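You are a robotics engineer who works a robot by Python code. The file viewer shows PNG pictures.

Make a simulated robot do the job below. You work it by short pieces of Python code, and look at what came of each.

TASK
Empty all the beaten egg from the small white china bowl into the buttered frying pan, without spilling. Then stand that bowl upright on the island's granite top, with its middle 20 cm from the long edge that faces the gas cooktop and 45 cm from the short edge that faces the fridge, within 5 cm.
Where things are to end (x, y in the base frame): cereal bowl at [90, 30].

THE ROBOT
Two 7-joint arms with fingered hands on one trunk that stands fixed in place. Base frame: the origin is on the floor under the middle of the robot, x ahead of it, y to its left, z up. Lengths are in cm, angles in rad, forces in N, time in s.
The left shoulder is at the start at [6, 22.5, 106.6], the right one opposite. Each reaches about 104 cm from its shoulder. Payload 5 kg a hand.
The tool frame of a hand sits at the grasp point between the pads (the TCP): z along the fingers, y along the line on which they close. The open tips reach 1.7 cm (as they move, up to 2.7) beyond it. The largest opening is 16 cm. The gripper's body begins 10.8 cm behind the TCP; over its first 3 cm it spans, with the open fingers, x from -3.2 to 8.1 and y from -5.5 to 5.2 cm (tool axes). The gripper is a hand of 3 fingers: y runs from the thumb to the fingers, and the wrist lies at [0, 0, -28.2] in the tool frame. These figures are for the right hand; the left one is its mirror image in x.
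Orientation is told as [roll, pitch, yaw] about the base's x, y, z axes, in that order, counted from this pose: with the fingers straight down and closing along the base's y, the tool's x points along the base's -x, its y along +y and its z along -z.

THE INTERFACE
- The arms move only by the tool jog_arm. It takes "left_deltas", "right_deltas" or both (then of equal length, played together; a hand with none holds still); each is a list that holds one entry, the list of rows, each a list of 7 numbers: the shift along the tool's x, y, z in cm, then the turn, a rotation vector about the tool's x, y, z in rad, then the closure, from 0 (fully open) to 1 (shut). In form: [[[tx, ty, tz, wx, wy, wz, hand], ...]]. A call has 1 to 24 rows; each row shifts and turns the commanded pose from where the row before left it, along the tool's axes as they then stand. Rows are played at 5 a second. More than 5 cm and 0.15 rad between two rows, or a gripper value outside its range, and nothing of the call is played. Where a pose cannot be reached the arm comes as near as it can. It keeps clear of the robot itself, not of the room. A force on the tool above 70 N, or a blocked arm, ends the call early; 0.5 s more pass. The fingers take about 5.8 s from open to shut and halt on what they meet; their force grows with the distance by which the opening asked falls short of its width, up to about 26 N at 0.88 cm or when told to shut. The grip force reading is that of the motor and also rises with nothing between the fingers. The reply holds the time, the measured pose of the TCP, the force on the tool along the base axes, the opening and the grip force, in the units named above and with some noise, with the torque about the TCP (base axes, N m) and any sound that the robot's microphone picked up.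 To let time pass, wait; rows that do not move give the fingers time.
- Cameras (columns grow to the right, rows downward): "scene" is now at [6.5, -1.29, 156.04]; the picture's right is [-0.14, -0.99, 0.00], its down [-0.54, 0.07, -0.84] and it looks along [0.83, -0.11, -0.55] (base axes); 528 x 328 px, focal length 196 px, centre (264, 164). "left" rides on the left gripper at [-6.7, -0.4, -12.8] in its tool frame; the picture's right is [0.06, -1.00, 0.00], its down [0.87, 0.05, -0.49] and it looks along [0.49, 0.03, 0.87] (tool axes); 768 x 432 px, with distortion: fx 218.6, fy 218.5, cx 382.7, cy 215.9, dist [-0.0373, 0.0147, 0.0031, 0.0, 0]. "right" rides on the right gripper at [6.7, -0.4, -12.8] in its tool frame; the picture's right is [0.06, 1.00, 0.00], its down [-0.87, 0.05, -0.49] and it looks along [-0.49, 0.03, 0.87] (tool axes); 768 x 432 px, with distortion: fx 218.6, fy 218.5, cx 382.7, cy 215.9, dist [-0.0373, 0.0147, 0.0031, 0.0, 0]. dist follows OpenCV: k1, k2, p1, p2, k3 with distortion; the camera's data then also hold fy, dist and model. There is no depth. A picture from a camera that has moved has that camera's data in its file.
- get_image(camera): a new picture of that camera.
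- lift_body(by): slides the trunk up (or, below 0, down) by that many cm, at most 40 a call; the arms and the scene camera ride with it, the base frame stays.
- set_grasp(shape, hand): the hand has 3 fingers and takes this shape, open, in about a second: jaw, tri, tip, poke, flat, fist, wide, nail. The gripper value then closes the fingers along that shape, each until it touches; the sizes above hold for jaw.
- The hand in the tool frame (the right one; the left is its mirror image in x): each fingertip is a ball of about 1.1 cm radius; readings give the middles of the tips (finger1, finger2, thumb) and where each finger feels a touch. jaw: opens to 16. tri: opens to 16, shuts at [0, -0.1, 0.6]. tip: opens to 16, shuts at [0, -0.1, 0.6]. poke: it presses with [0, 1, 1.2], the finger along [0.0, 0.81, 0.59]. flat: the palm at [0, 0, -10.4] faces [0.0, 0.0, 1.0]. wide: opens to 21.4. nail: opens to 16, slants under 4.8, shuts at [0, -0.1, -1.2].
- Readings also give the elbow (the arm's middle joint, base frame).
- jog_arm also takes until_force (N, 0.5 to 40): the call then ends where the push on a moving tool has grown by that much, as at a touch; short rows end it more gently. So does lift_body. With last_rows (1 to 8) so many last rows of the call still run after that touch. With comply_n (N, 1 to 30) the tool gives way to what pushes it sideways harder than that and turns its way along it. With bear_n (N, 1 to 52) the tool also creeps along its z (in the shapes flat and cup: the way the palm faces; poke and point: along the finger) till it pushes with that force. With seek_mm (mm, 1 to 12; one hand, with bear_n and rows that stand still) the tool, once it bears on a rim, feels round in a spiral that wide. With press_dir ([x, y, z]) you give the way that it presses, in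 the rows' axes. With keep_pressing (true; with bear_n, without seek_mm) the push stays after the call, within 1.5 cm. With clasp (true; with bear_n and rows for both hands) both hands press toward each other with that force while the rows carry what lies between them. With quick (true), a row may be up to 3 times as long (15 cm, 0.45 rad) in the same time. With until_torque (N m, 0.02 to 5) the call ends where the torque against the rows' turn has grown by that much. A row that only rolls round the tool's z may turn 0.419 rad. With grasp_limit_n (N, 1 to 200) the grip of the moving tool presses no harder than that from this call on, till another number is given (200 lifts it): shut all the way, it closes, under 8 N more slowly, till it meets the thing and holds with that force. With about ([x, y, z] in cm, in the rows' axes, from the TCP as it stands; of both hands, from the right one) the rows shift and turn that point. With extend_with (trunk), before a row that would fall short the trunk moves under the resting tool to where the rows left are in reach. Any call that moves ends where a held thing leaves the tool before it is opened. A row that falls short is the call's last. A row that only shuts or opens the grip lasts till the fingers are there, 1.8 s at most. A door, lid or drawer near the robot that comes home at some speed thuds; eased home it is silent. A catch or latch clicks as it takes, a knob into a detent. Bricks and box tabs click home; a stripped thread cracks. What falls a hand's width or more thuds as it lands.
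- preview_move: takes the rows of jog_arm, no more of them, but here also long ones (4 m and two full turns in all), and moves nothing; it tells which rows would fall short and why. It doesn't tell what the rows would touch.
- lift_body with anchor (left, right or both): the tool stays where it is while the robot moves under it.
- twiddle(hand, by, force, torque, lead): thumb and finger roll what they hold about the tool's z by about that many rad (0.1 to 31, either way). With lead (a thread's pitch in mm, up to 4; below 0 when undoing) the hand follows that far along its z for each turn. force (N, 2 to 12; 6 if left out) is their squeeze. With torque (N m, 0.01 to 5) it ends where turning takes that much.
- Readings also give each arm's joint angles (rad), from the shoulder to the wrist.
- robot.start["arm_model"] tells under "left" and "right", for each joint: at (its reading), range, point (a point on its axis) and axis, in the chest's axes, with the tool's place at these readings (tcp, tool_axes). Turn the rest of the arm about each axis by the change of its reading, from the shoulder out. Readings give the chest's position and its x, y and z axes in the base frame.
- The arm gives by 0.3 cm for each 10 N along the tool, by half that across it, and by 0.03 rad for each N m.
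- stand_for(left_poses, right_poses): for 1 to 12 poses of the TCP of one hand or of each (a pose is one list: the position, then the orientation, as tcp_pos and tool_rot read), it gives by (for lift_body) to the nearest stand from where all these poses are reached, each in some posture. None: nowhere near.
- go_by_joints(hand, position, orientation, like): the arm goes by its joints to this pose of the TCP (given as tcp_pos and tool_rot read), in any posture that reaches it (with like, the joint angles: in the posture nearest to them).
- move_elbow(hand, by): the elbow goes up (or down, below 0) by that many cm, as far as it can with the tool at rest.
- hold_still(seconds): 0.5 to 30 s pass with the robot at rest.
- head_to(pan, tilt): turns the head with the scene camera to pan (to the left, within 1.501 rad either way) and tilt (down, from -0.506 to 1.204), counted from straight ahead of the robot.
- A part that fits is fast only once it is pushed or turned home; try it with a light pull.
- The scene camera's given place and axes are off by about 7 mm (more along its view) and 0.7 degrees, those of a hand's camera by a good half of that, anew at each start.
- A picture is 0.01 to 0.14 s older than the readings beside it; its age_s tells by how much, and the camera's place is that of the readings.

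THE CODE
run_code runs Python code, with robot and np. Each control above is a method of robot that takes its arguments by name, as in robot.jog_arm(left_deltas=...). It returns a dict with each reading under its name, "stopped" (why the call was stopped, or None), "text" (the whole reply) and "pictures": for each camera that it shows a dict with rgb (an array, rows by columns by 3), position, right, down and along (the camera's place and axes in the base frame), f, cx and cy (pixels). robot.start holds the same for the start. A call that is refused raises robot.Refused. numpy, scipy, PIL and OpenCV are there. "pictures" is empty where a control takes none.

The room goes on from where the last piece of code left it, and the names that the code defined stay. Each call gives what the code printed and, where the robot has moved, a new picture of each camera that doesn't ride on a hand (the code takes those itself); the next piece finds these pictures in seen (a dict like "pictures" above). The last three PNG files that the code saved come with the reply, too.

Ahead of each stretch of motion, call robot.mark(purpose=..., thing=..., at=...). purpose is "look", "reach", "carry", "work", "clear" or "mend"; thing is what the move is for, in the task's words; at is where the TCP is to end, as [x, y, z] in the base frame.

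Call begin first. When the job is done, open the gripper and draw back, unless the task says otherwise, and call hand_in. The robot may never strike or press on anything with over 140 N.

Request:
begin()

```text
The code runs in /workdir/runs/start0.
time_s: 0.0
left_tcp_pos: [54.66, 24.96, 130.09]
left_tool_rot: [0.001, -0.001, 0.002]
left_contact_force: [0.4, 0.1, 0.7]
left_wrist_torque: [-0.01, 0.04, -0.02]
left_opening: 15.97
left_gripper_force: 0.0
left_shape: jaw
left_fingertips: [[-1.47, 9.03, 0.58], [1.49, 9.16, 0.63], [0.03, -9.21, 0.52]]
left_joint angles: [-0.387, 0.37, -0.138, 0.929, -1.283, 2.487, 0.757]
left_elbow: [23.06, 28.86, 142.53]
right_tcp_pos: [50.29, -17.57, 134.49]
right_tool_rot: [0.0, -0.002, -0.001]
right_contact_force: [0.3, -0.3, -0.1]
right_wrist_torque: [0.04, -0.01, -0.01]
right_opening: 15.99
right_gripper_force: 0.1
right_shape: jaw
right_fingertips: [[1.49, 8.95, 0.69], [-1.47, 8.97, 0.72], [0.05, -9.3, 0.5]]
right_joint angles: [-0.475, 0.365, 0.033, 0.883, -1.588, 2.793, -2.435]
right_elbow: [21.95, -26.81, 143.4]
trunk travel left (down, up): [-45.4, 13.6]
chest position: [-0.03, 0.11, 106.48]
chest axes: [[1.0, 0.0004, -0.0001], [-0.0004, 1.0, 0.0], [0.0001, 0.0, 1.0]]
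head pan, tilt: [-0.136, 0.581]
at 0 s; pictures: scene
```

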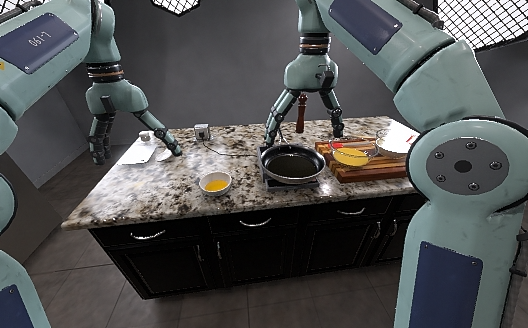

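```python
from PIL import Image
import cv2
print(robot.start.keys())
def save(p,name,scale=1):
    im=Image.fromarray(np.asarray(p['rgb']).astype(np.uint8))
    if scale!=1: im=im.resize((int(im.width*scale),int(im.height*scale)),Image.LANCZOS)
    im.save(name)
P={}
for c in ['scene','left','right']:
    r=robot.get_image(camera=c)
    p=r['pictures'][c]; P[c]=p
    print(c,{k:v for k,v in p.items() if k!='rgb'})
    save(p,c+'0.png',3 if c=='scene' else 2)
print(robot.start['arm_model'])
print(r['text'])
```

```text
dict_keys(['stopped', 'text', 'time_s', 'left_tcp_pos', 'left_tool_rot', 'left_contact_force', 'left_wrist_torque', 'left_opening', 'left_gripper_force', 'left_shape', 'left_fingertips', 'left_joint angles', 'left_elbow', 'right_tcp_pos', 'right_tool_rot', 'right_contact_force', 'right_wrist_torque', 'right_opening', 'right_gripper_force', 'right_shape', 'right_fingertips', 'right_joint angles', 'right_elbow', 'trunk travel left (down, up)', 'chest position', 'chest axes', 'head pan, tilt', 'pictures', 'arm_model'])
scene {'position': array([  6.5 ,  -1.29, 156.04]), 'right': array([-0.1356, -0.9908,  0.    ]), 'down': array([-0.5447,  0.0745, -0.8353]), 'along': array([ 0.8276, -0.1133, -0.5498]), 'f': 196.5, 'cx': 264.0, 'cy': 164.0, 'age_s': 0.027}
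left {'position': array([ 61.31,  24.69, 143.05]), 'right': array([-6.170e-02, -9.981e-01, -7.000e-04]), 'down': array([-0.8695,  0.0534,  0.491 ]), 'along': array([-0.49  ,  0.0309, -0.8712]), 'f': 218.6, 'cx': 382.7, 'cy': 215.9, 'fy': 218.5, 'dist': array([-0.0373,  0.0147,  0.0031,  0.    ,  0.    ]), 'model': 'radial', 'age_s': 0.039}
right {'position': array([ 43.41, -17.91, 147.33]), 'right': array([-0.0648,  0.9979,  0.    ]), 'down': array([0.8689, 0.0565, 0.4918]), 'along': array([ 0.4908,  0.0319, -0.8707]), 'f': 218.6, 'cx': 382.7, 'cy': 215.9, 'fy': 218.5, 'dist': array([-0.0373,  0.0147,  0.0031,  0.    ,  0.    ]), 'model': 'radial', 'age_s': 0.033}
{'left': {'at': [-0.38816, 0.36949, -0.13771, 0.92869, -1.28282, 2.48657, 0.75835], 'range': [[-2.25147, 2.25147], [-1.46608, 2.05949], [-2.56563, 2.56563], [0.03491, 2.56563], [-2.86234, 2.86234], [-2.86234, 2.86234], [-3.00197, 3.00197]], 'point': [[5.99, 16.62, -16.03], [5.99, 22.48, 0.01], [10.02, 24.79, 11.13], [22.94, 28.87, 36.07], [32.35, 28.53, 43.45], [54.61, 24.9, 51.73], [54.61, 24.91, 44.73]], 'axis': [[-0.0001, 0.3429, 0.9394], [0.3786, 0.8695, -0.3173], [-0.3342, -0.1913, -0.9229], [0.2565, 0.9238, -0.2844], [-0.9264, 0.1511, -0.3448], [-0.6291, 0.595, 0.5003], [-0.0005, -0.0007, 1.0]], 'slides': [False, False, False, False, False, False, False], 'tcp': [54.62, 24.92, 23.56], 'tool_axes': [[-1.0, -0.0002, -0.0005], [-0.0002, 1.0, 0.0007], [0.0005, 0.0007, -1.0]]}, 'right': {'at': [-0.4756, 0.36442, 0.03386, 0.88383, -1.58808, 2.79218, -2.43404], 'range': [[-2.25147, 2.25147], [-1.46608, 2.05949], [-2.56563, 2.56563], [0.03491, 2.56563], [-2.86234, 2.86234], [-2.86234, 2.86234], [-3.00197, 3.00197]], 'point': [[5.99, -16.63, -16.03], [5.99, -22.48, 0.01], [9.81, -24.5, 11.26], [21.88, -27.05, 36.82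], [30.22, -25.29, 45.21], [50.18, -17.58, 56.14], [50.19, -17.58, 49.14]], 'axis': [[0.0001, 0.3429, -0.9394], [-0.4579, 0.8351, 0.3048], [0.3168, -0.1671, 0.9337], [-0.4857, 0.8169, 0.311], [0.8308, 0.3208, 0.4549], [0.6581, 0.5633, -0.4996], [0.0004, 0.0005, -1.0]], 'slides': [False, False, False, False, False, False, False], 'tcp': [50.19, -17.57, 27.97], 'tool_axes': [[-1.0, -0.0003, -0.0004], [-0.0002, 1.0, 0.0005], [0.0004, 0.0005, -1.0]]}}
taken
at 0 s; pictures: scene0.png, left0.png, right0.png
```

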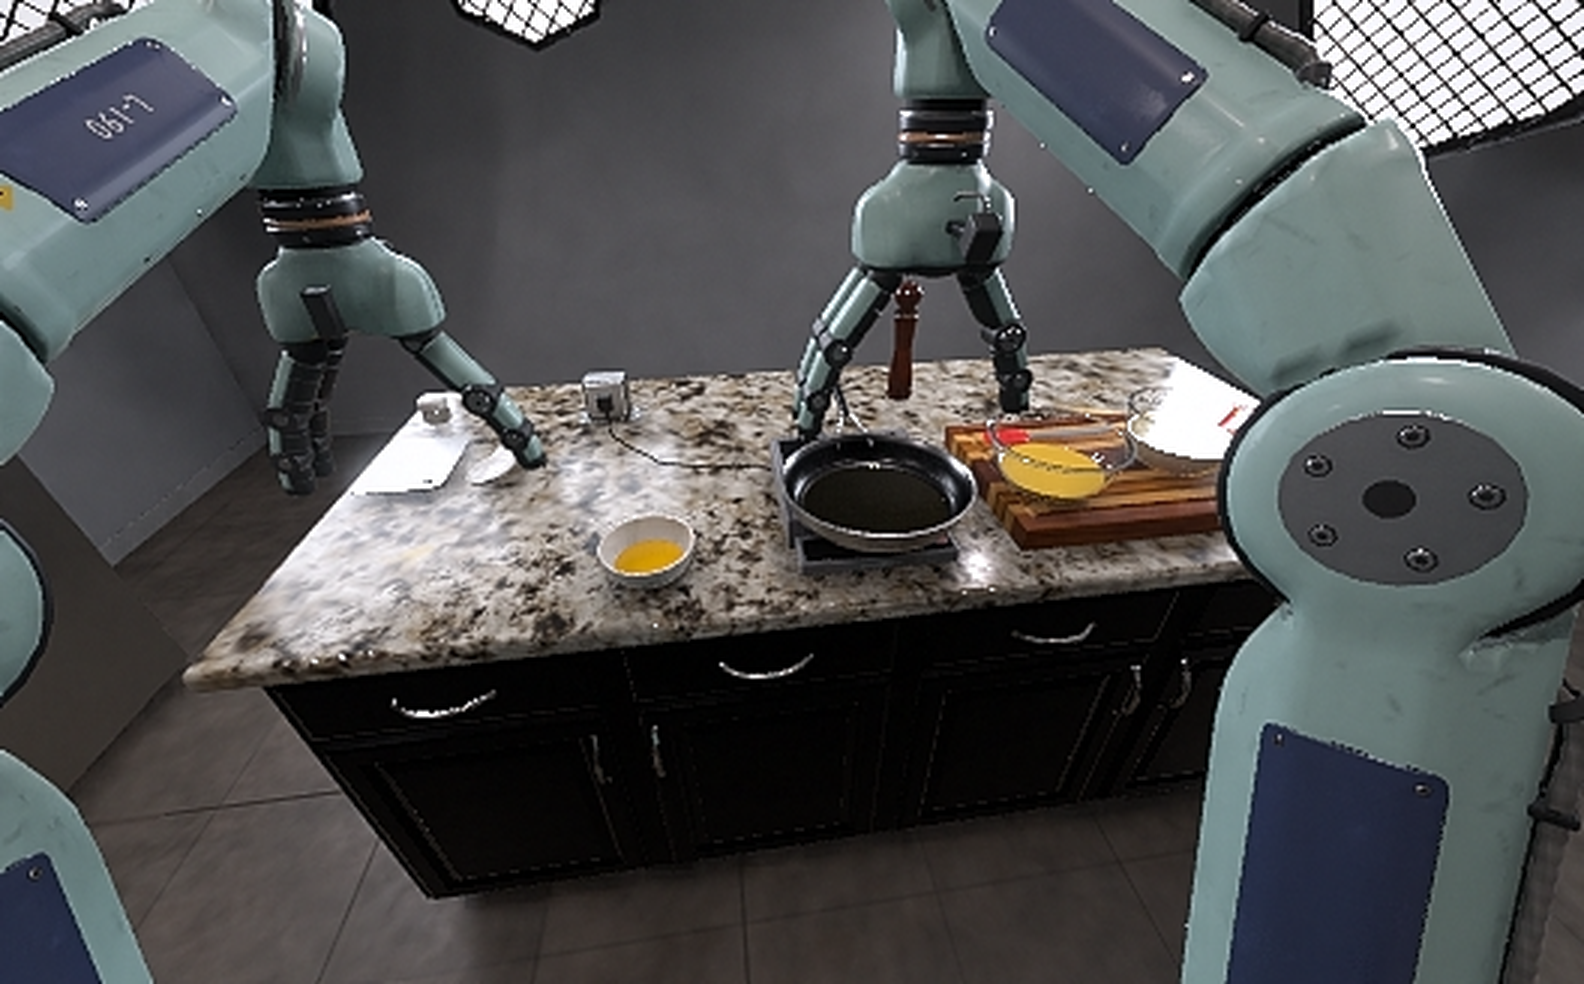

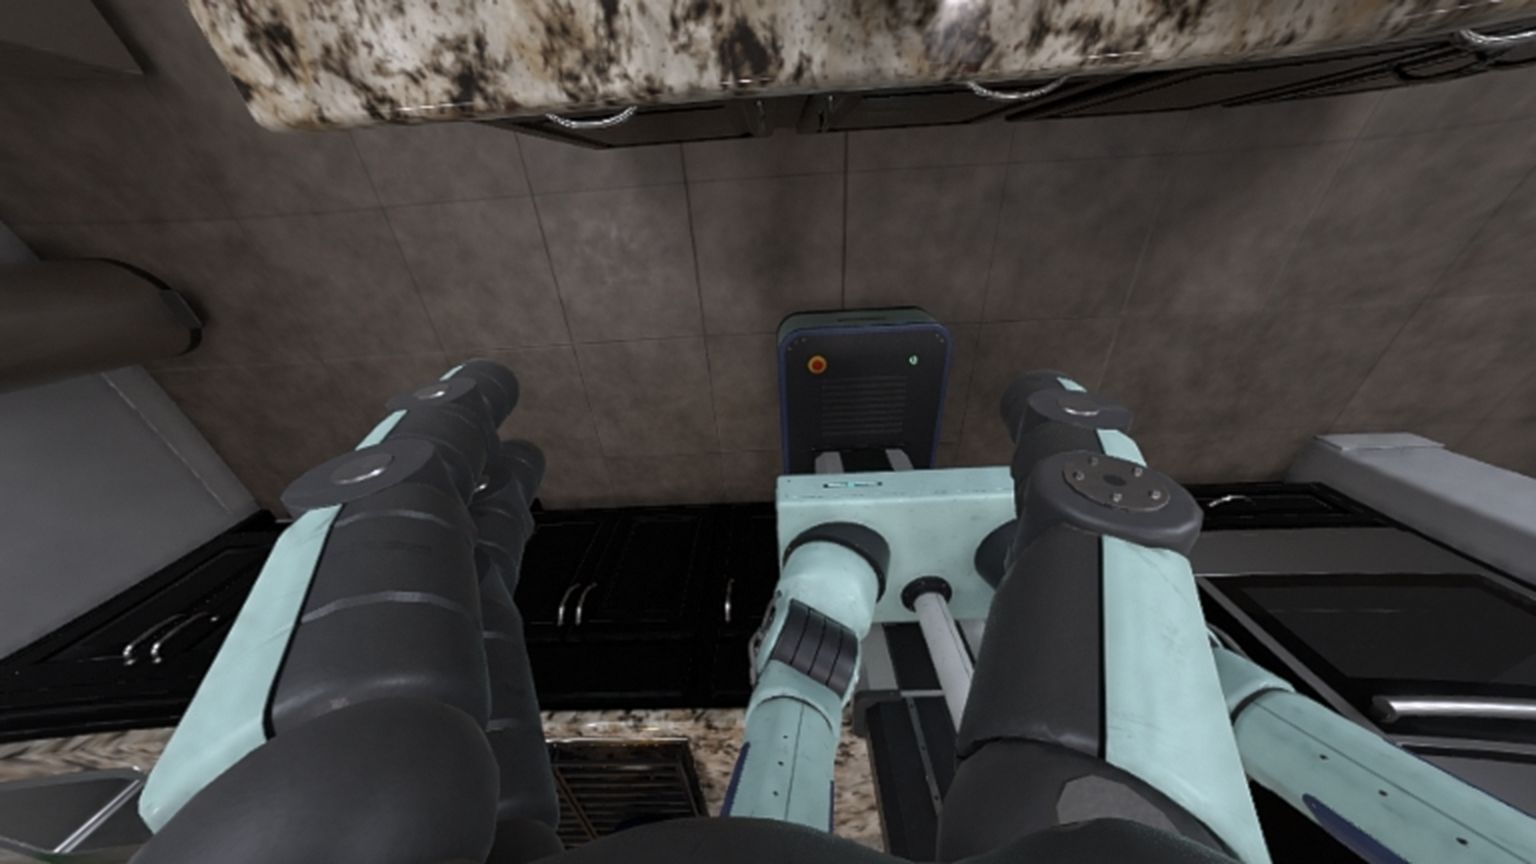

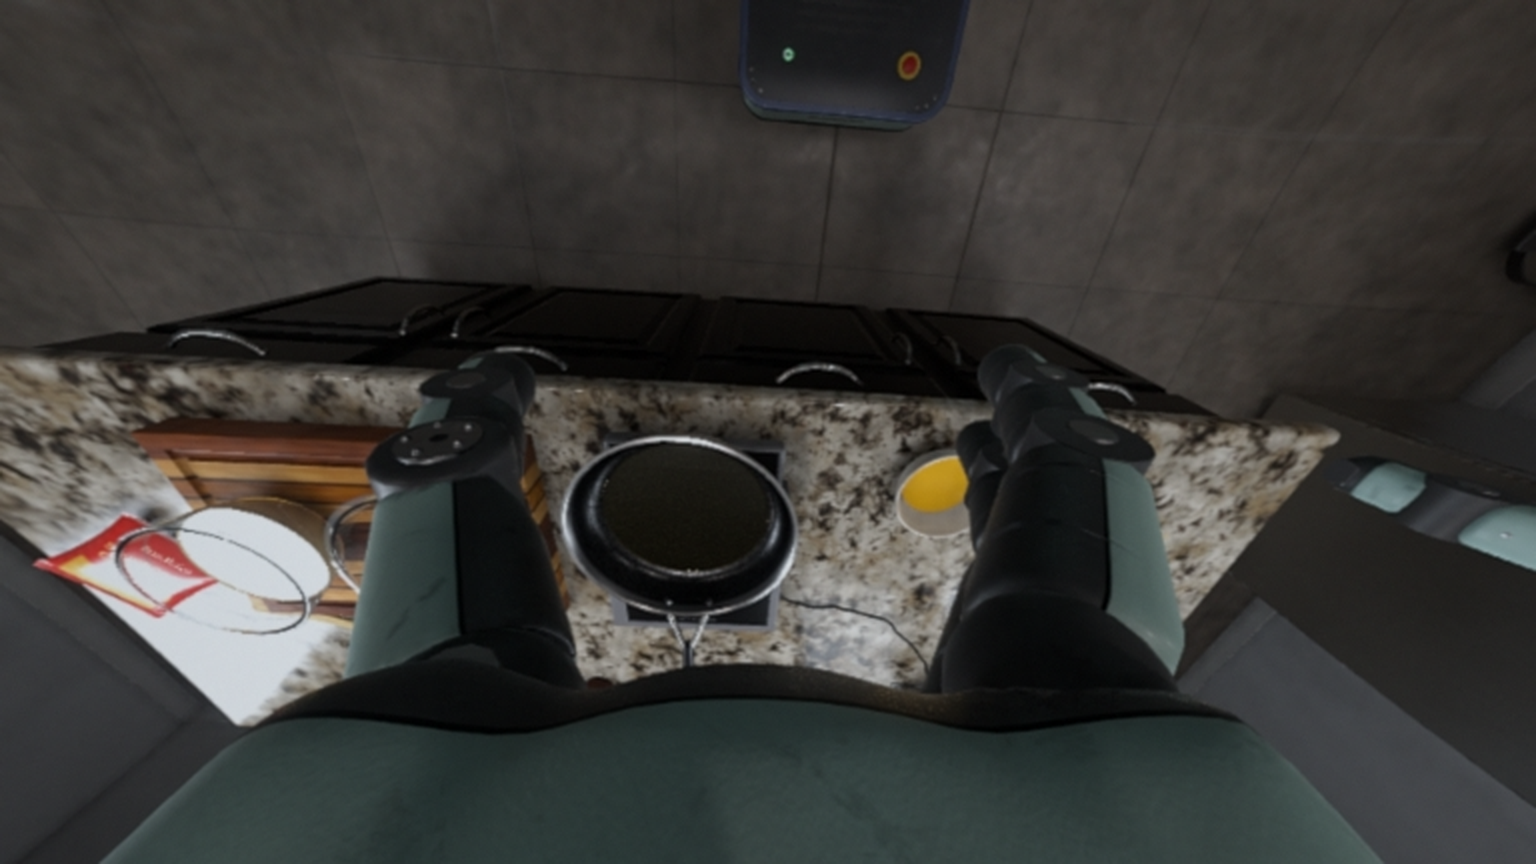

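```python
from scipy.spatial.transform import Rotation as Rot
from scipy.optimize import least_squares
def Kd(p):
    K=np.array([[p['f'],0,p['cx']],[0,p.get('fy',p['f']),p['cy']],[0,0,1.]])
    d=np.array(p.get('dist',np.zeros(5)),float)
    return K,d
def Rc(p): return np.array([p['right'],p['down'],p['along']],float)
def ray(p,u,v):
    K,d=Kd(p)
    x=cv2.undistortPointsIter(np.array([[[u,v]]],float),K,d,None,None,(3,100,1e-9))[0,0]
    w=Rc(p).T@np.array([x[0],x[1],1.]); return np.array(p['position'],float),w/np.linalg.norm(w)
def proj(p,X):
    K,d=Kd(p); X=np.atleast_2d(X).astype(float)
    Xc=(X-np.array(p['position']))@Rc(p).T
    uv,_=cv2.projectPoints(Xc,np.zeros(3),np.zeros(3),K,d)
    return uv[:,0,:]
def onz(p,u,v,z):
    o,w=ray(p,u,v); return o+w*(z-o[2])/w[2]
def tri(obs):
    A=np.zeros((3,3));b=np.zeros(3)
    for p,u,v in obs:
        o,w=ray(p,u,v);M=np.eye(3)-np.outer(w,w);A+=M;b+=M@o
    X=np.linalg.solve(A,b)
    return X,[np.round(proj(p,X)[0]-[u,v],1) for p,u,v in obs]
def crop(p,x0,y0,x1,y1,s,name=None,pts=None):
    im=Image.fromarray(np.asarray(p['rgb']).astype(np.uint8)).crop((x0,y0,x1,y1)).resize(((x1-x0)*s,(y1-y0)*s),Image.BICUBIC)
    a=np.array(im)
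    if pts is not None:
        for u,v in pts:
            if np.isfinite(u) and abs(u)<1e4 and abs(v)<1e4: cv2.circle(a,(int((u+.5-x0)*s),int((v+.5-y0)*s)),1,(255,0,0),-1)
    im=Image.fromarray(a)
    if name: im.save(name)
    return im
crop(P['scene'],185,130,345,210,10,'a.png')
crop(P['right'],260,180,520,350,6,'b.png')
crop(P['scene'],50,110,210,240,9,'c.png')
print(tri([(P['scene'],62.3,225),(P['right'],668,218),(P['left'],131,62)]))
```

```text
(array([70.91240047, 74.16266311, 89.84531021]), [array([-0.5,  1.5]), array([5.3, 1.8]), array([ 4.6, -2.3])])
at 0 s; pictures: a.png, b.png, c.png
```

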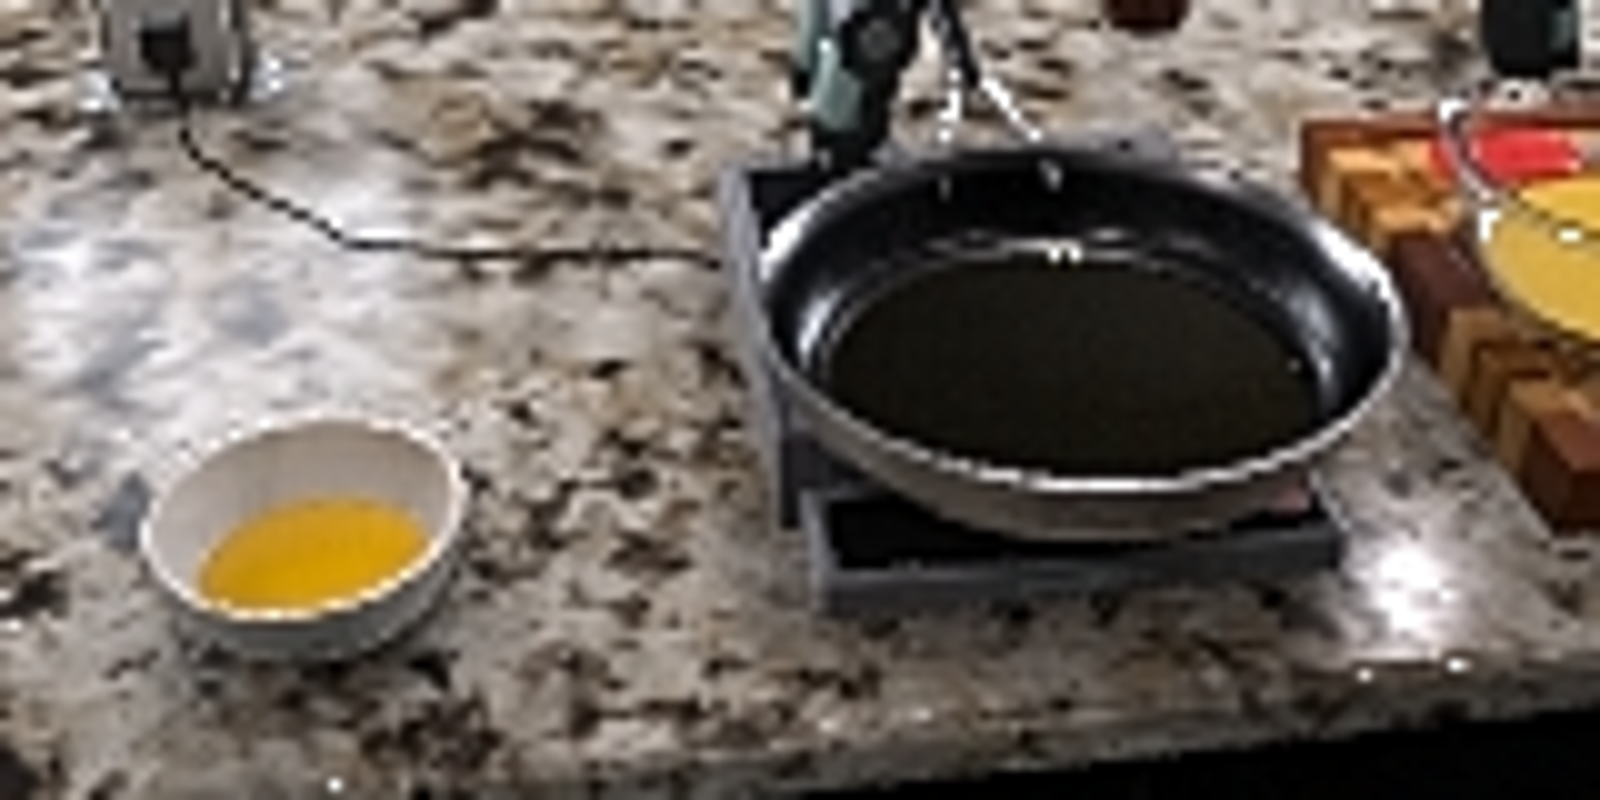

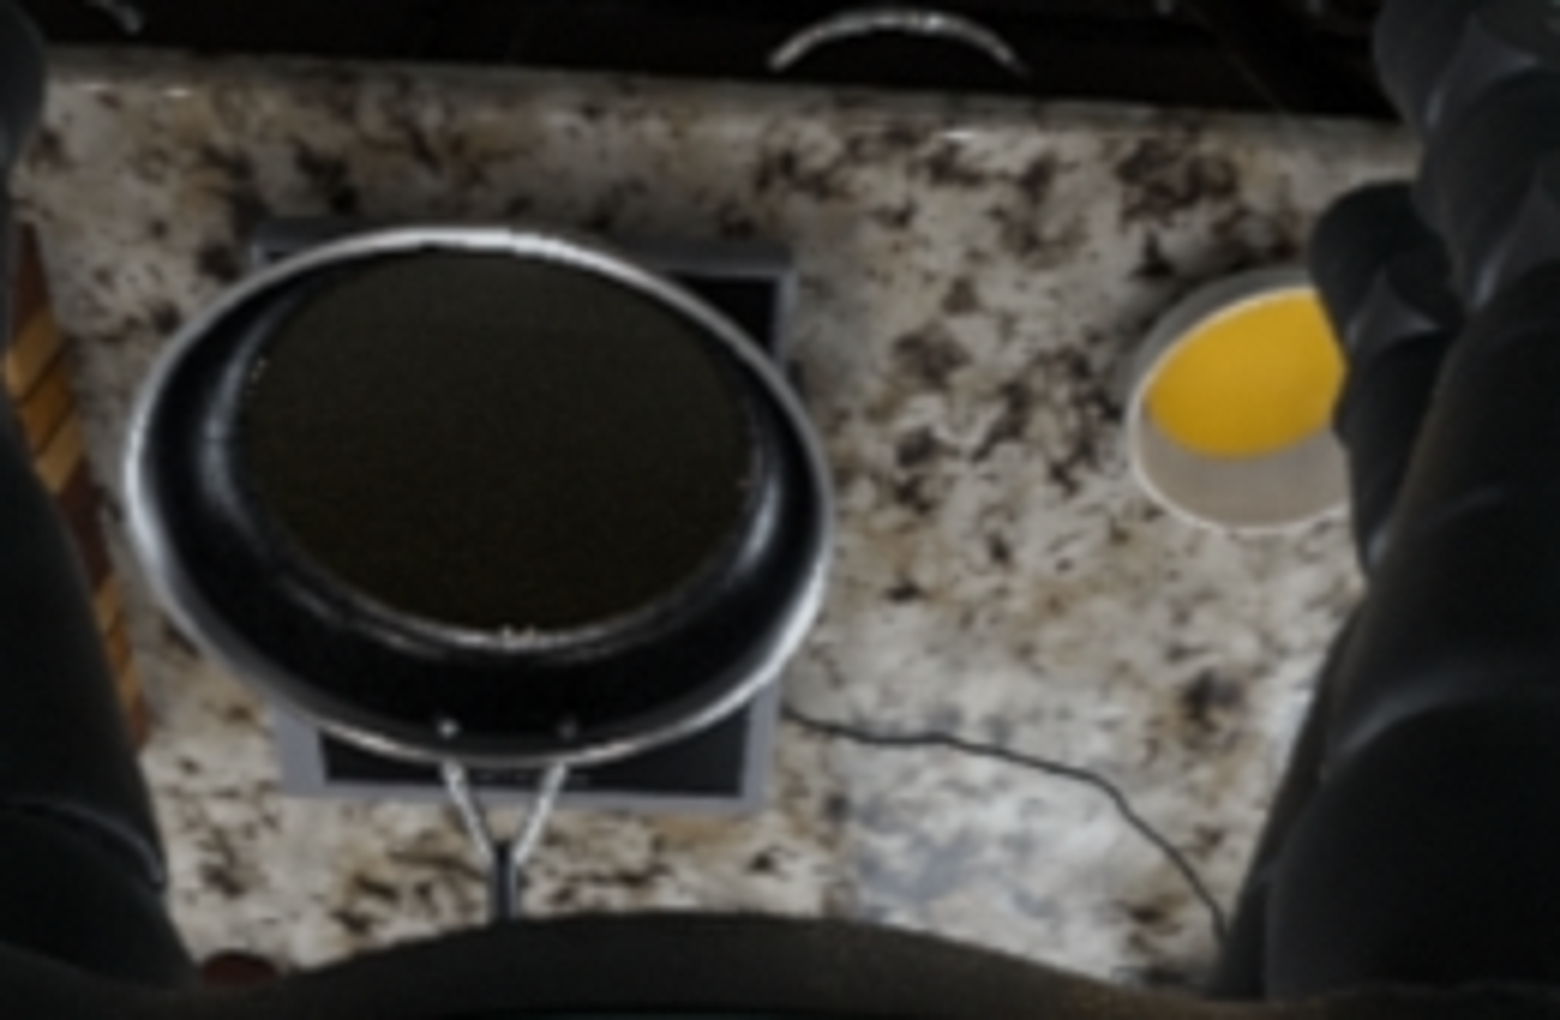

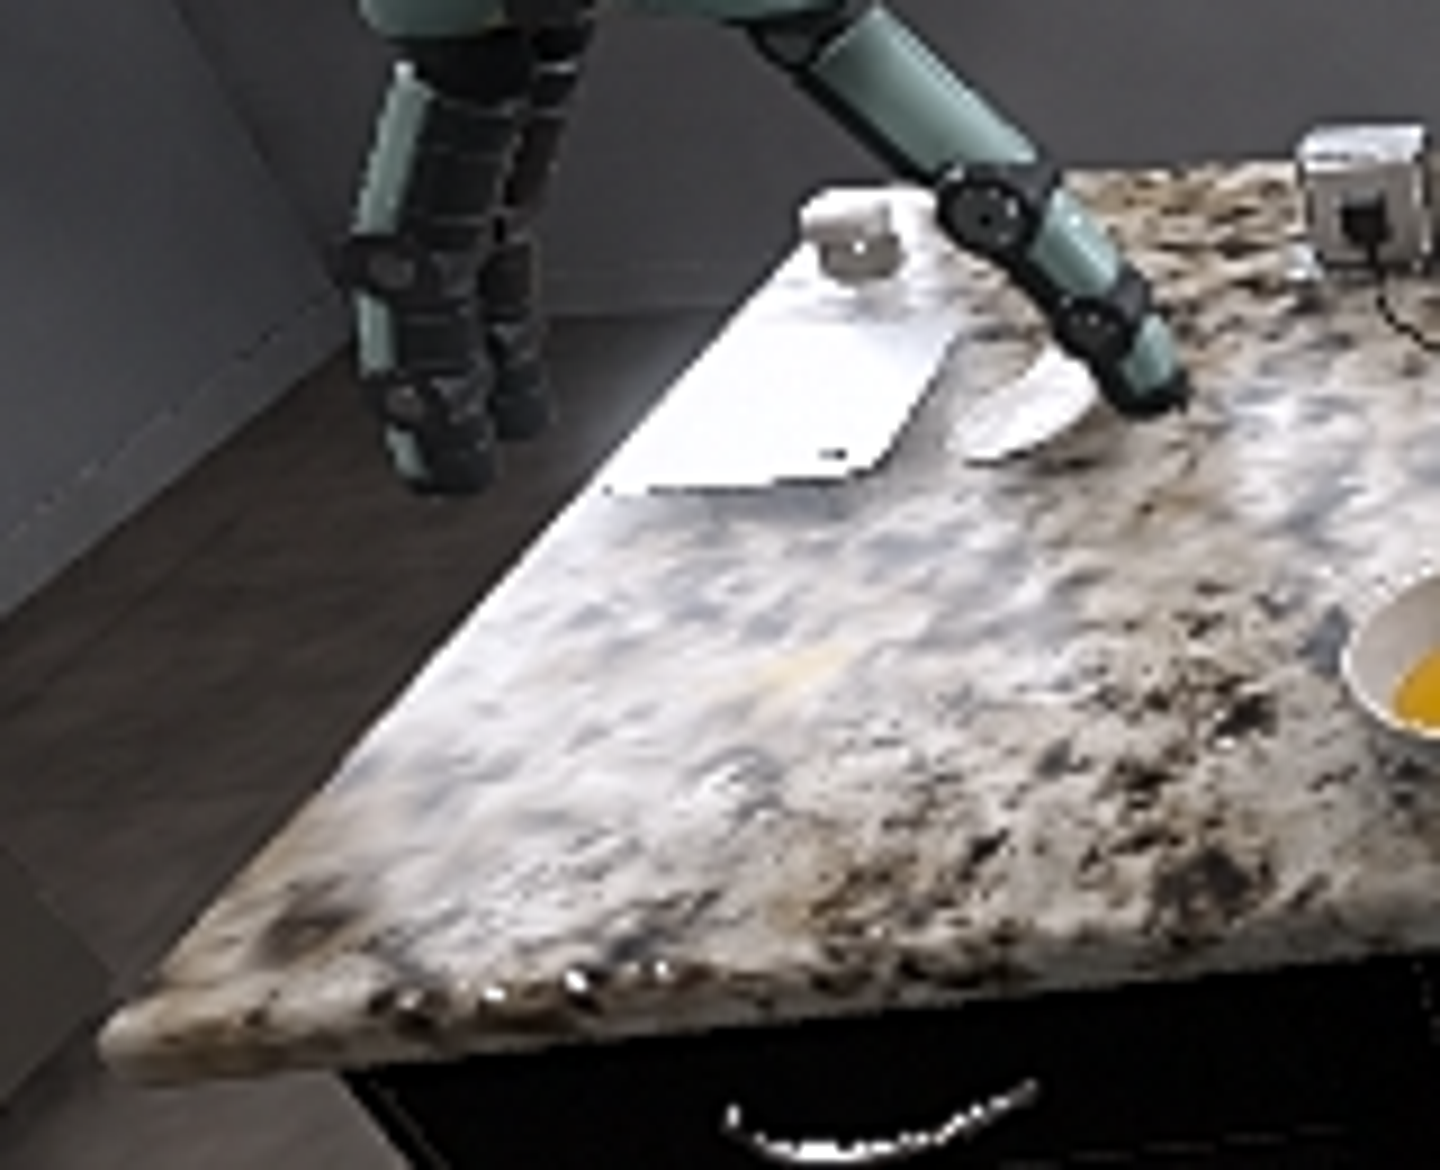

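```python
def cp(x0,y0,s,pts): return [(x0+u/s-.5,y0+v/s-.5) for u,v in pts]
S=P['scene'];Rr=P['right'];L=P['left']
bowlS=cp(185,130,10,[(145,540),(170,485),(230,442),(330,418),(410,432),(462,490),(440,552),(370,597),(270,615),(180,595)])
bowlR=cp(260,180,6,[(1134,430),(1160,360),(1220,312),(1290,288),(1150,485),(1200,520),(1260,528),(1330,512)])
panS=cp(185,130,10,[(762,290),(800,215),(900,160),(1050,142),(1200,170),(1340,245),(1400,330),(1340,425),(1220,475),(1080,487),(940,465),(820,400)])
panR=cp(260,180,6,[(133,480),(170,370),(260,283),(440,236),(600,262),(740,345),(825,520),(790,640),(680,722),(520,762),(370,742),(220,660),(150,560)])
def fitcirc(obs,x0,fixz=None):
    def res(x):
        z=x[2] if fixz is None else fixz
        out=[]
        for p,pts in obs:
            for u,v in pts:
                X=onz(p,u,v,z); out.append(np.hypot(X[0]-x[0],X[1]-x[1])-x[3])
        return np.array(out)
    s=least_squares(res,x0); return s.x.round(2),np.std(s.fun).round(3)
print('bowl',fitcirc([(S,bowlS),(Rr,bowlR)],[85,10,97,7]))
print('pan',fitcirc([(S,panS),(Rr,panR)],[90,-25,100,15]))
for z in [95,96,97,98,99]:
    print(z,fitcirc([(S,bowlS)],[85,10,97,7],z),fitcirc([(Rr,bowlR)],[85,10,97,7],z))
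for z in [100,102,104,106]:
    print(z,fitcirc([(S,panS)],[85,-20,97,15],z),fitcirc([(Rr,panR)],[85,-20,97,15],z))
# cord bend, hob corner
a=cp(185,130,10,[(345,243),(808,568)]);b=cp(260,180,6,[(1105,785),(790,265)])
for i in range(2): print(tri([(S,*a[i]),(Rr,*b[i])]))
def ortho(p,z,x0=60,x1=140,y0=-60,y1=80,s=8):
    xs=np.arange(x1,x0,-1/s);ys=np.arange(y1,y0,-1/s)
    Y,X=np.meshgrid(ys,xs)
    W=np.stack([X.ravel(),Y.ravel(),np.full(X.size,z)],1)
    Xc=(W-p['position'])@Rc(p).T
    K,d=Kd(p); x=Xc[:,0]/Xc[:,2];y=Xc[:,1]/Xc[:,2];r2=x*x+y*y
    k=1+d[0]*r2+d[1]*r2*r2
    u=K[0,0]*(x*k+2*d[2]*x*y)+K[0,2]; v=K[1,1]*(y*k+d[2]*(r2+2*y*y))+K[1,2]
    u[Xc[:,2]<0]=-1
    return cv2.remap(np.asarray(p['rgb']).astype(np.uint8),u.reshape(X.shape).astype(np.float32),v.reshape(X.shape).astype(np.float32),cv2.INTER_CUBIC)
Image.fromarray(np.vstack([ortho(q,91.5,65,125) for q in (S,Rr,L)])).save('a.png')
```

```text
bowl (array([ 77.53,  10.08, 101.67,   7.22]), np.float64(0.796))
pan (array([ 81.15, -25.12, 107.93,  14.23]), np.float64(0.733))
95 (array([ 86.73,  12.4 , 226.53,   7.85]), np.float64(0.086)) (array([82.4 , 12.1 , 98.01,  7.58]), np.float64(0.045))
96 (array([ 85.42,  12.18, 101.04,   7.72]), np.float64(0.084)) (array([81.65, 11.52, 99.65,  7.44]), np.float64(0.044))
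97 (array([84.11, 11.95, 97.01,  7.59]), np.float64(0.083)) (array([80.91, 10.95, 97.01,  7.29]), np.float64(0.043))
98 (array([82.79, 11.73, 99.02,  7.46]), np.float64(0.081)) (array([80.16, 10.38, 97.  ,  7.15]), np.float64(0.042))
99 (array([81.48, 11.5 , 97.97,  7.34]), np.float64(0.08)) (array([ 79.42,   9.8 , 226.39,   7.  ]), np.float64(0.042))
100 (array([ 93.93, -28.24,  97.  ,  17.08]), np.float64(0.312)) (array([ 88.29, -27.42, 113.39,  16.53]), np.float64(0.17))
102 (array([ 90.81, -27.28,  80.65,  16.47]), np.float64(0.301)) (array([ 86.4 , -27.02, 113.41,  15.83]), np.float64(0.163))
104 (array([ 87.69, -26.32,  96.97,  15.86]), np.float64(0.289)) (array([ 84.5 , -26.62, 113.31,  15.13]), np.float64(0.156))
106 (array([ 84.57, -25.36,  92.98,  15.26]), np.float64(0.278)) (array([ 82.6 , -26.22,  97.13,  14.43]), np.float64(0.148))
(array([116.91276195,  11.7205546 ,  91.78375765]), [array([1.3, 1.6]), array([2.1, 2.9])])
(array([ 74.17738989, -12.4567857 ,  98.10526945]), [array([2.9, 1.3]), array([4.5, 2.9])])
at 0 s; pictures: a.png
```

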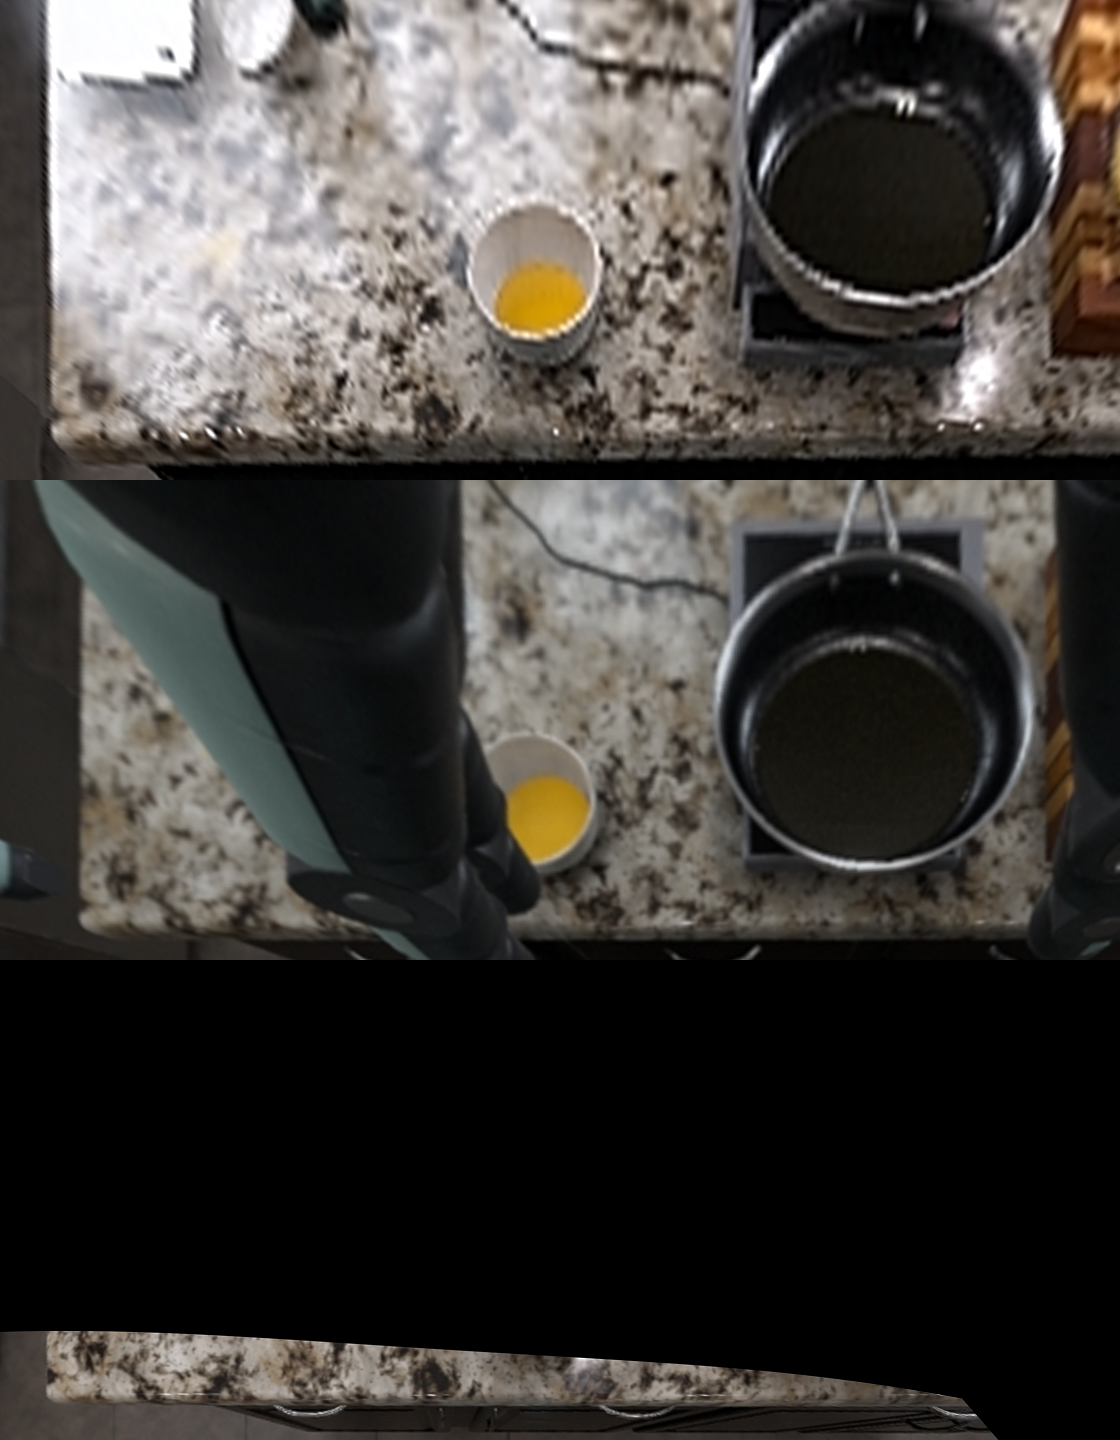

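```python
def avg(c,n=8):
    ps=[robot.get_image(camera=c)['pictures'][c] for _ in range(n)]
    q=dict(ps[0]); q['rgb']=np.mean([p['rgb'].astype(float) for p in ps],0).round().astype(np.uint8)
    for k in ['position','right','down','along']: q[k]=np.mean([p[k] for p in ps],0)
    q['cam']=c
    return q
S=avg('scene');Rr=avg('right');L=avg('left')
def match(pa,pb,z,cands,hw=4,sr=5,s=6,th=0.6,blur=2):
    x0,x1,y0,y1=55,135,-90,90
    def prep(p):
        g=cv2.cvtColor(ortho(p,z,x0,x1,y0,y1,s),cv2.COLOR_RGB2GRAY).astype(np.float32)
        return cv2.GaussianBlur(g,(0,0),blur)-cv2.GaussianBlur(g,(0,0),12)
    A=prep(pa);B=prep(pb);out=[]
    hx,hy=(hw,hw) if np.isscalar(hw) else hw
    hx=int(hx*s);hy=int(hy*s);m=int(sr*s)
    for x,y in cands:
        i=int(round((x1-x)*s));j=int(round((y1-y)*s))
        T=A[i-hx:i+hx+1,j-hy:j+hy+1];W=B[i-hx-m:i+hx+m+1,j-hy-m:j+hy+m+1]
        if T.std()<4: continue
        C=cv2.matchTemplate(W,T,cv2.TM_CCOEFF_NORMED);_,mx,_,(bj,bi)=cv2.minMaxLoc(C)
        if mx<th or min(bi,bj)==0 or max(bi,bj)==2*m: continue
        di=0.5*(C[bi-1,bj]-C[bi+1,bj])/(C[bi-1,bj]-2*C[bi,bj]+C[bi+1,bj]);dj=0.5*(C[bi,bj-1]-C[bi,bj+1])/(C[bi,bj-1]-2*C[bi,bj]+C[bi,bj+1])
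        Xa=np.array([x1-i/s,y1-j/s,z]);Xb=np.array([x1-(i+bi+di-m)/s,y1-(j+bj+dj-m)/s,z])
        out.append((pa,proj(pa,Xa)[0],pb,proj(pb,Xb)[0],mx,Xa,Xb))
    return out
c1=[(x,y) for x in [76,82,88,94,100,106] for y in [-5,0]]+[(x,y) for x in [106,111] for y in [6,12,17]]+[(74,y) for y in [8,-12,-20,-28,-36,-45,-65,-72]]+[(80,65),(80,58),(76,52),(88,65)]
M1=match(S,Rr,91.5,c1)
M2=match(L,S,91.5,[(73.5,y) for y in range(2,68,5)],hw=(2,5))
M3=match(L,Rr,91.5,[(73,y) for y in [-5,0,5,10,15,42,47,52,57,62,66]],hw=(2,5))
for M in (M1,M2,M3):
    print()
    for m in M: print(m[5][:2].round(1),(m[6]-m[5])[:2].round(2),round(m[4],2))
crop(S,192,164,240,204,24,'a.png');crop(Rr,438,215,498,275,16,'b.png')
```

```text
[76. -5.] [-2.02 -0.96] 0.96
[76.  0.] [-1.99 -1.07] 0.96
[82. -5.] [-2.32 -0.99] 0.97
[82.  0.] [-2.32 -1.09] 0.96
[88. -5.] [-2.61 -1.04] 0.97
[88.  0.] [-2.6  -1.18] 0.95
[94. -5.] [-2.79 -1.06] 0.89
[94.  0.] [-2.77 -1.17] 0.95
[100.  -5.] [-3.32 -1.37] 0.62
[100.   0.] [-3.17 -1.31] 0.95
[106.   0.] [-3.34 -1.32] 0.97
[106.   6.] [-3.35 -1.44] 0.93
[106.  12.] [-3.29 -1.85] 0.89
[106.  17.] [-3.17 -2.02] 0.92
[111.   6.] [-3.62 -1.6 ] 0.92
[111.  12.] [-3.48 -1.92] 0.84
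[111.  17.] [-3.21 -2.11] 0.9
[74.  8.] [-1.88 -1.33] 0.87
[ 74. -12.] [-2.03 -0.56] 0.91
[ 74. -20.] [-2.2  -0.37] 0.7
[ 74. -28.] [-2.38 -0.21] 0.61
[ 74. -36.] [-2.47  0.08] 0.63
[ 74. -65.] [-2.57 -3.88] 0.63
[ 74. -72.] [-2.76  1.11] 0.81
[80. 65.] [-1.55 -3.16] 0.91
[80. 58.] [-1.65 -3.04] 0.91
[76. 52.] [-1.55 -2.74] 0.91
[88. 65.] [-1.87 -3.4 ] 0.95

[73.5  2. ] [1.32 0.16] 0.64
[73.5 12. ] [1.49 0.06] 0.69
[73.5 17. ] [ 0.9  -0.08] 0.79
[73.5 22. ] [ 0.91 -0.12] 0.92
[73.5 27. ] [ 0.75 -0.22] 0.91
[73.5 32. ] [ 0.64 -0.23] 0.92
[73.5 37. ] [ 0.62 -0.23] 0.89
[73.5 42. ] [ 0.54 -0.26] 0.93
[73.5 47. ] [ 0.53 -0.25] 0.94
[73.5 52. ] [ 0.42 -0.4 ] 0.94
[73.5 57. ] [ 0.35 -0.41] 0.93
[73.5 62. ] [ 0.24 -0.47] 0.92
[73.5 67. ] [ 0.21 -0.48] 0.94

[73. -5.] [-0.73 -0.85] 0.78
[73.  0.] [-0.73 -0.92] 0.81
[73.  5.] [-0.44 -1.11] 0.74
[73. 47.] [-0.93 -3.03] 0.8
[73. 52.] [-1.03 -3.17] 0.97
[73. 57.] [-1.02 -3.32] 0.97
[73. 62.] [-1.11 -3.62] 0.97
[73. 66.] [-1.12 -3.73] 0.98
at 0 s; pictures: a.png, b.png
```

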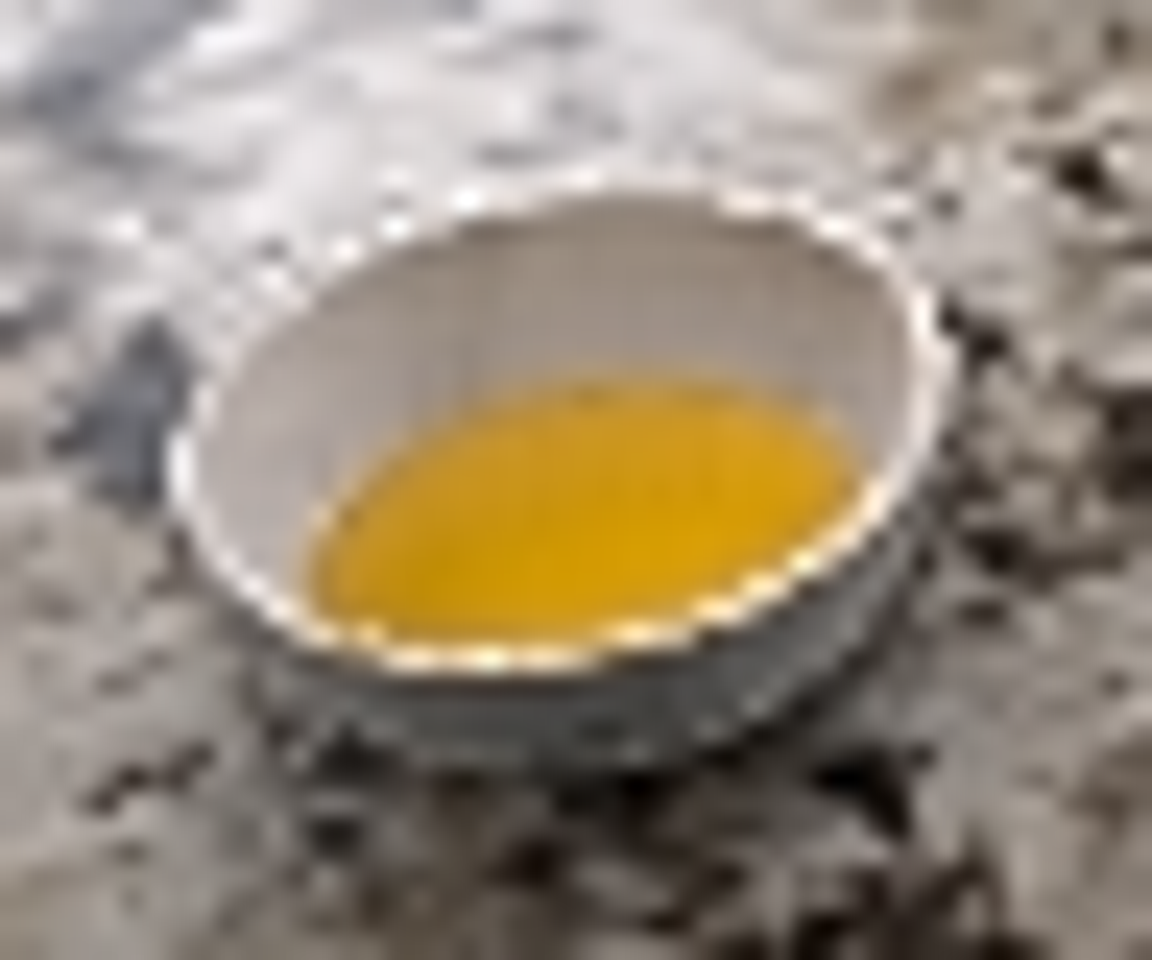

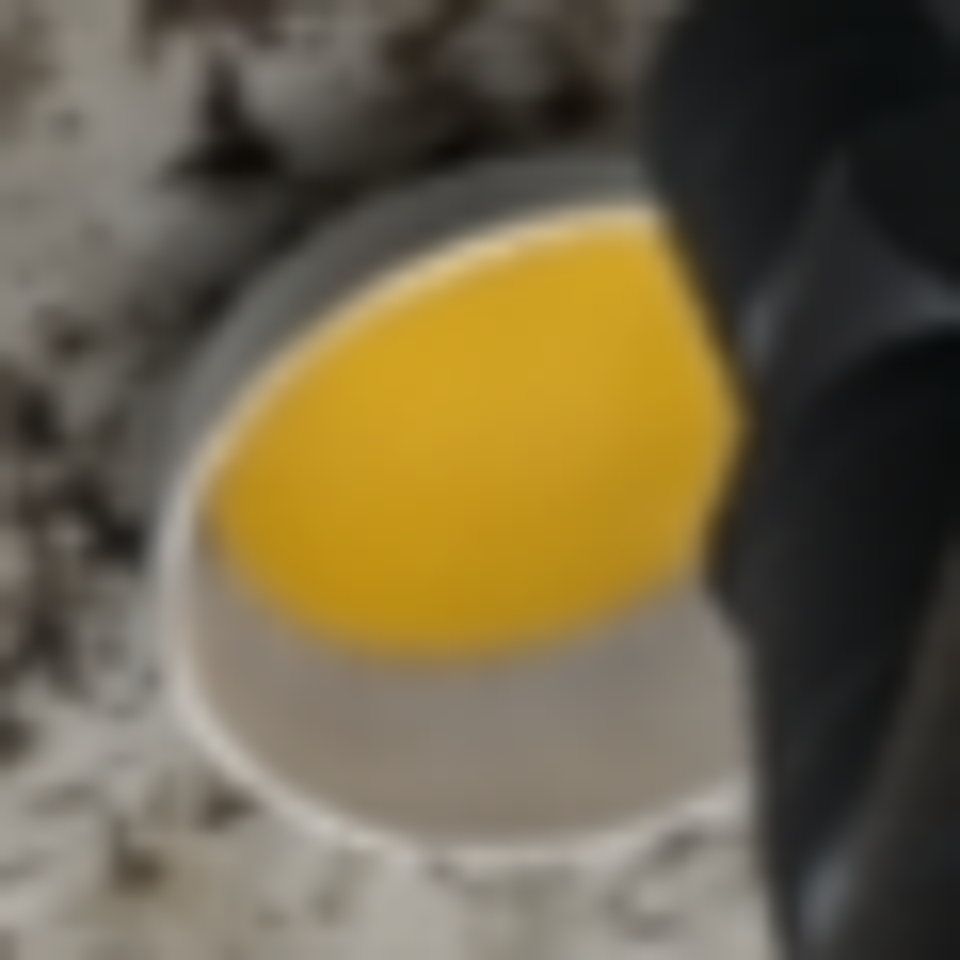

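```python
def corr(p,e):
    q=dict(p);R=Rc(p)
    q['position']=p['position']+R.T@e[:3]
    R2=Rot.from_rotvec(e[3:]).as_matrix().T@R
    q['right'],q['down'],q['along']=R2
    return q
names=['scene','left','right']
def bundle(MM,zprior=None):
    def res(x):
        E={n:x[1+6*i:7+6*i] for i,n in enumerate(names)};out=[]
        for pa,ua,pb,ub,mx,_,_ in MM:
            a=onz(corr(pa,E[pa['cam']]),*ua,x[0]);b=onz(corr(pb,E[pb['cam']]),*ub,x[0])
            out+=list((a-b)[:2]/0.12)
        for n in names:
            k=1 if n=='scene' else .6
            out+=list(E[n][:3]/(np.array([.45,.45,.8])*k))+list(E[n][3:]/(0.009*k))
        if zprior: out.append((x[0]-zprior[0])/zprior[1])
        return np.array(out)
    s=least_squares(res,np.r_[91.5,np.zeros(18)],loss='soft_l1',x_scale='jac')
    cov=np.linalg.inv(s.jac.T@s.jac)
    print('z',s.x[0].round(2),'+-',np.sqrt(cov[0,0]).round(2),'rms',np.std(s.fun[:2*len(MM)])*.12)
    E={n:s.x[1+6*i:7+6*i] for i,n in enumerate(names)}
    for n in names: print(n,E[n][:3].round(2),np.degrees(E[n][3:]).round(2))
    return s.x[0],E
MM=[m for m in M1+M2+M3 if m[4]>0.78]
zt,E=bundle(MM)
S2=corr(S,E['scene']);R2=corr(Rr,E['right']);L2=corr(L,E['left'])
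bw=fitcirc([(S2,bowlS),(R2,bowlR)],[85,10,97,7]);print('bowl',bw)
print('pan',fitcirc([(S2,panS),(R2,panR)],[90,-25,100,15]))
eggS=cp(192,164,24,[(305,590),(340,510),(430,435),(540,390),(660,372),(780,400),(855,460)])
eggR=cp(438,215,16,[(208,520),(250,595),(340,650),(450,668),(560,640),(660,590)])
print('egg',fitcirc([(S2,eggS),(R2,eggR)],[85,10,97,7]))
for z in [92,93,94,95]: print(z,fitcirc([(S2,eggS)],[85,10,97,7],z),fitcirc([(R2,eggR)],[85,10,97,7],z))
# outer silhouette: radius bound versus height
for p,pts in [(S2,cp(192,164,24,[(540,770),(760,700)])),(R2,cp(438,215,16,[(520,158),(300,235)]))]:
    for u,v in pts: print([round(np.hypot(*(onz(p,u,v,z)[:2]-bw[0][:2])),1) for z in np.arange(90,99)])
print(tri([(S2,62.3,225),(R2,668,218),(L2,131,62)]))
Image.fromarray(np.vstack([ortho(q,zt,65,125) for q in (S2,R2,L2)])).save('a.png')
```

```text
z 91.15 +- 0.7 rms 0.05977865775872824
scene [ 0.    0.38 -0.83] [-0.42  0.21  0.41]
left [ 0.19 -0.14  0.51] [ 0.01  0.05 -0.19]
right [ 0.16  0.22 -1.24] [-0.24  0.3   0.08]
bowl (array([80.71, 11.49, 98.37,  7.34]), np.float64(0.055))
pan (array([ 85.75, -26.4 , 103.77,  15.68]), np.float64(0.215))
egg (array([81.33, 11.53, 94.33,  5.6 ]), np.float64(0.065))
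92 (array([84.18, 12.02, 98.01,  5.82]), np.float64(0.069)) (array([ 83.15,  12.73, 226.25,   5.69]), np.float64(0.048))
93 (array([82.96, 11.82, 97.  ,  5.73]), np.float64(0.068)) (array([82.44, 12.19, 93.  ,  5.59]), np.float64(0.047))
94 (array([81.73, 11.61, 96.01,  5.64]), np.float64(0.067)) (array([81.73, 11.65, 96.99,  5.49]), np.float64(0.046))
95 (array([80.51, 11.4 , 97.89,  5.55]), np.float64(0.066)) (array([81.02, 11.11, 96.07,  5.39]), np.float64(0.045))
[np.float64(1.9), np.float64(2.6), np.float64(3.5), np.float64(4.5), np.float64(5.5), np.float64(6.6), np.float64(7.7), np.float64(8.8), np.float64(10.0)]
[np.float64(2.8), np.float64(3.0), np.float64(3.5), np.float64(4.3), np.float64(5.3), np.float64(6.3), np.float64(7.3), np.float64(8.4), np.float64(9.5)]
[np.float64(3.3), np.float64(3.8), np.float64(4.3), np.float64(4.9), np.float64(5.6), np.float64(6.3), np.float64(7.0), np.float64(7.7), np.float64(8.4)]
[np.float64(3.0), np.float64(3.7), np.float64(4.4), np.float64(5.1), np.float64(5.9), np.float64(6.6), np.float64(7.4), np.float64(8.1), np.float64(8.9)]
(array([70.17841155, 73.63892949, 90.90560518]), [array([-0.3, -0.3]), array([ 0.1, -0.7]), array([ 0. , -0.9])])
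at 0 s; pictures: a.png
```

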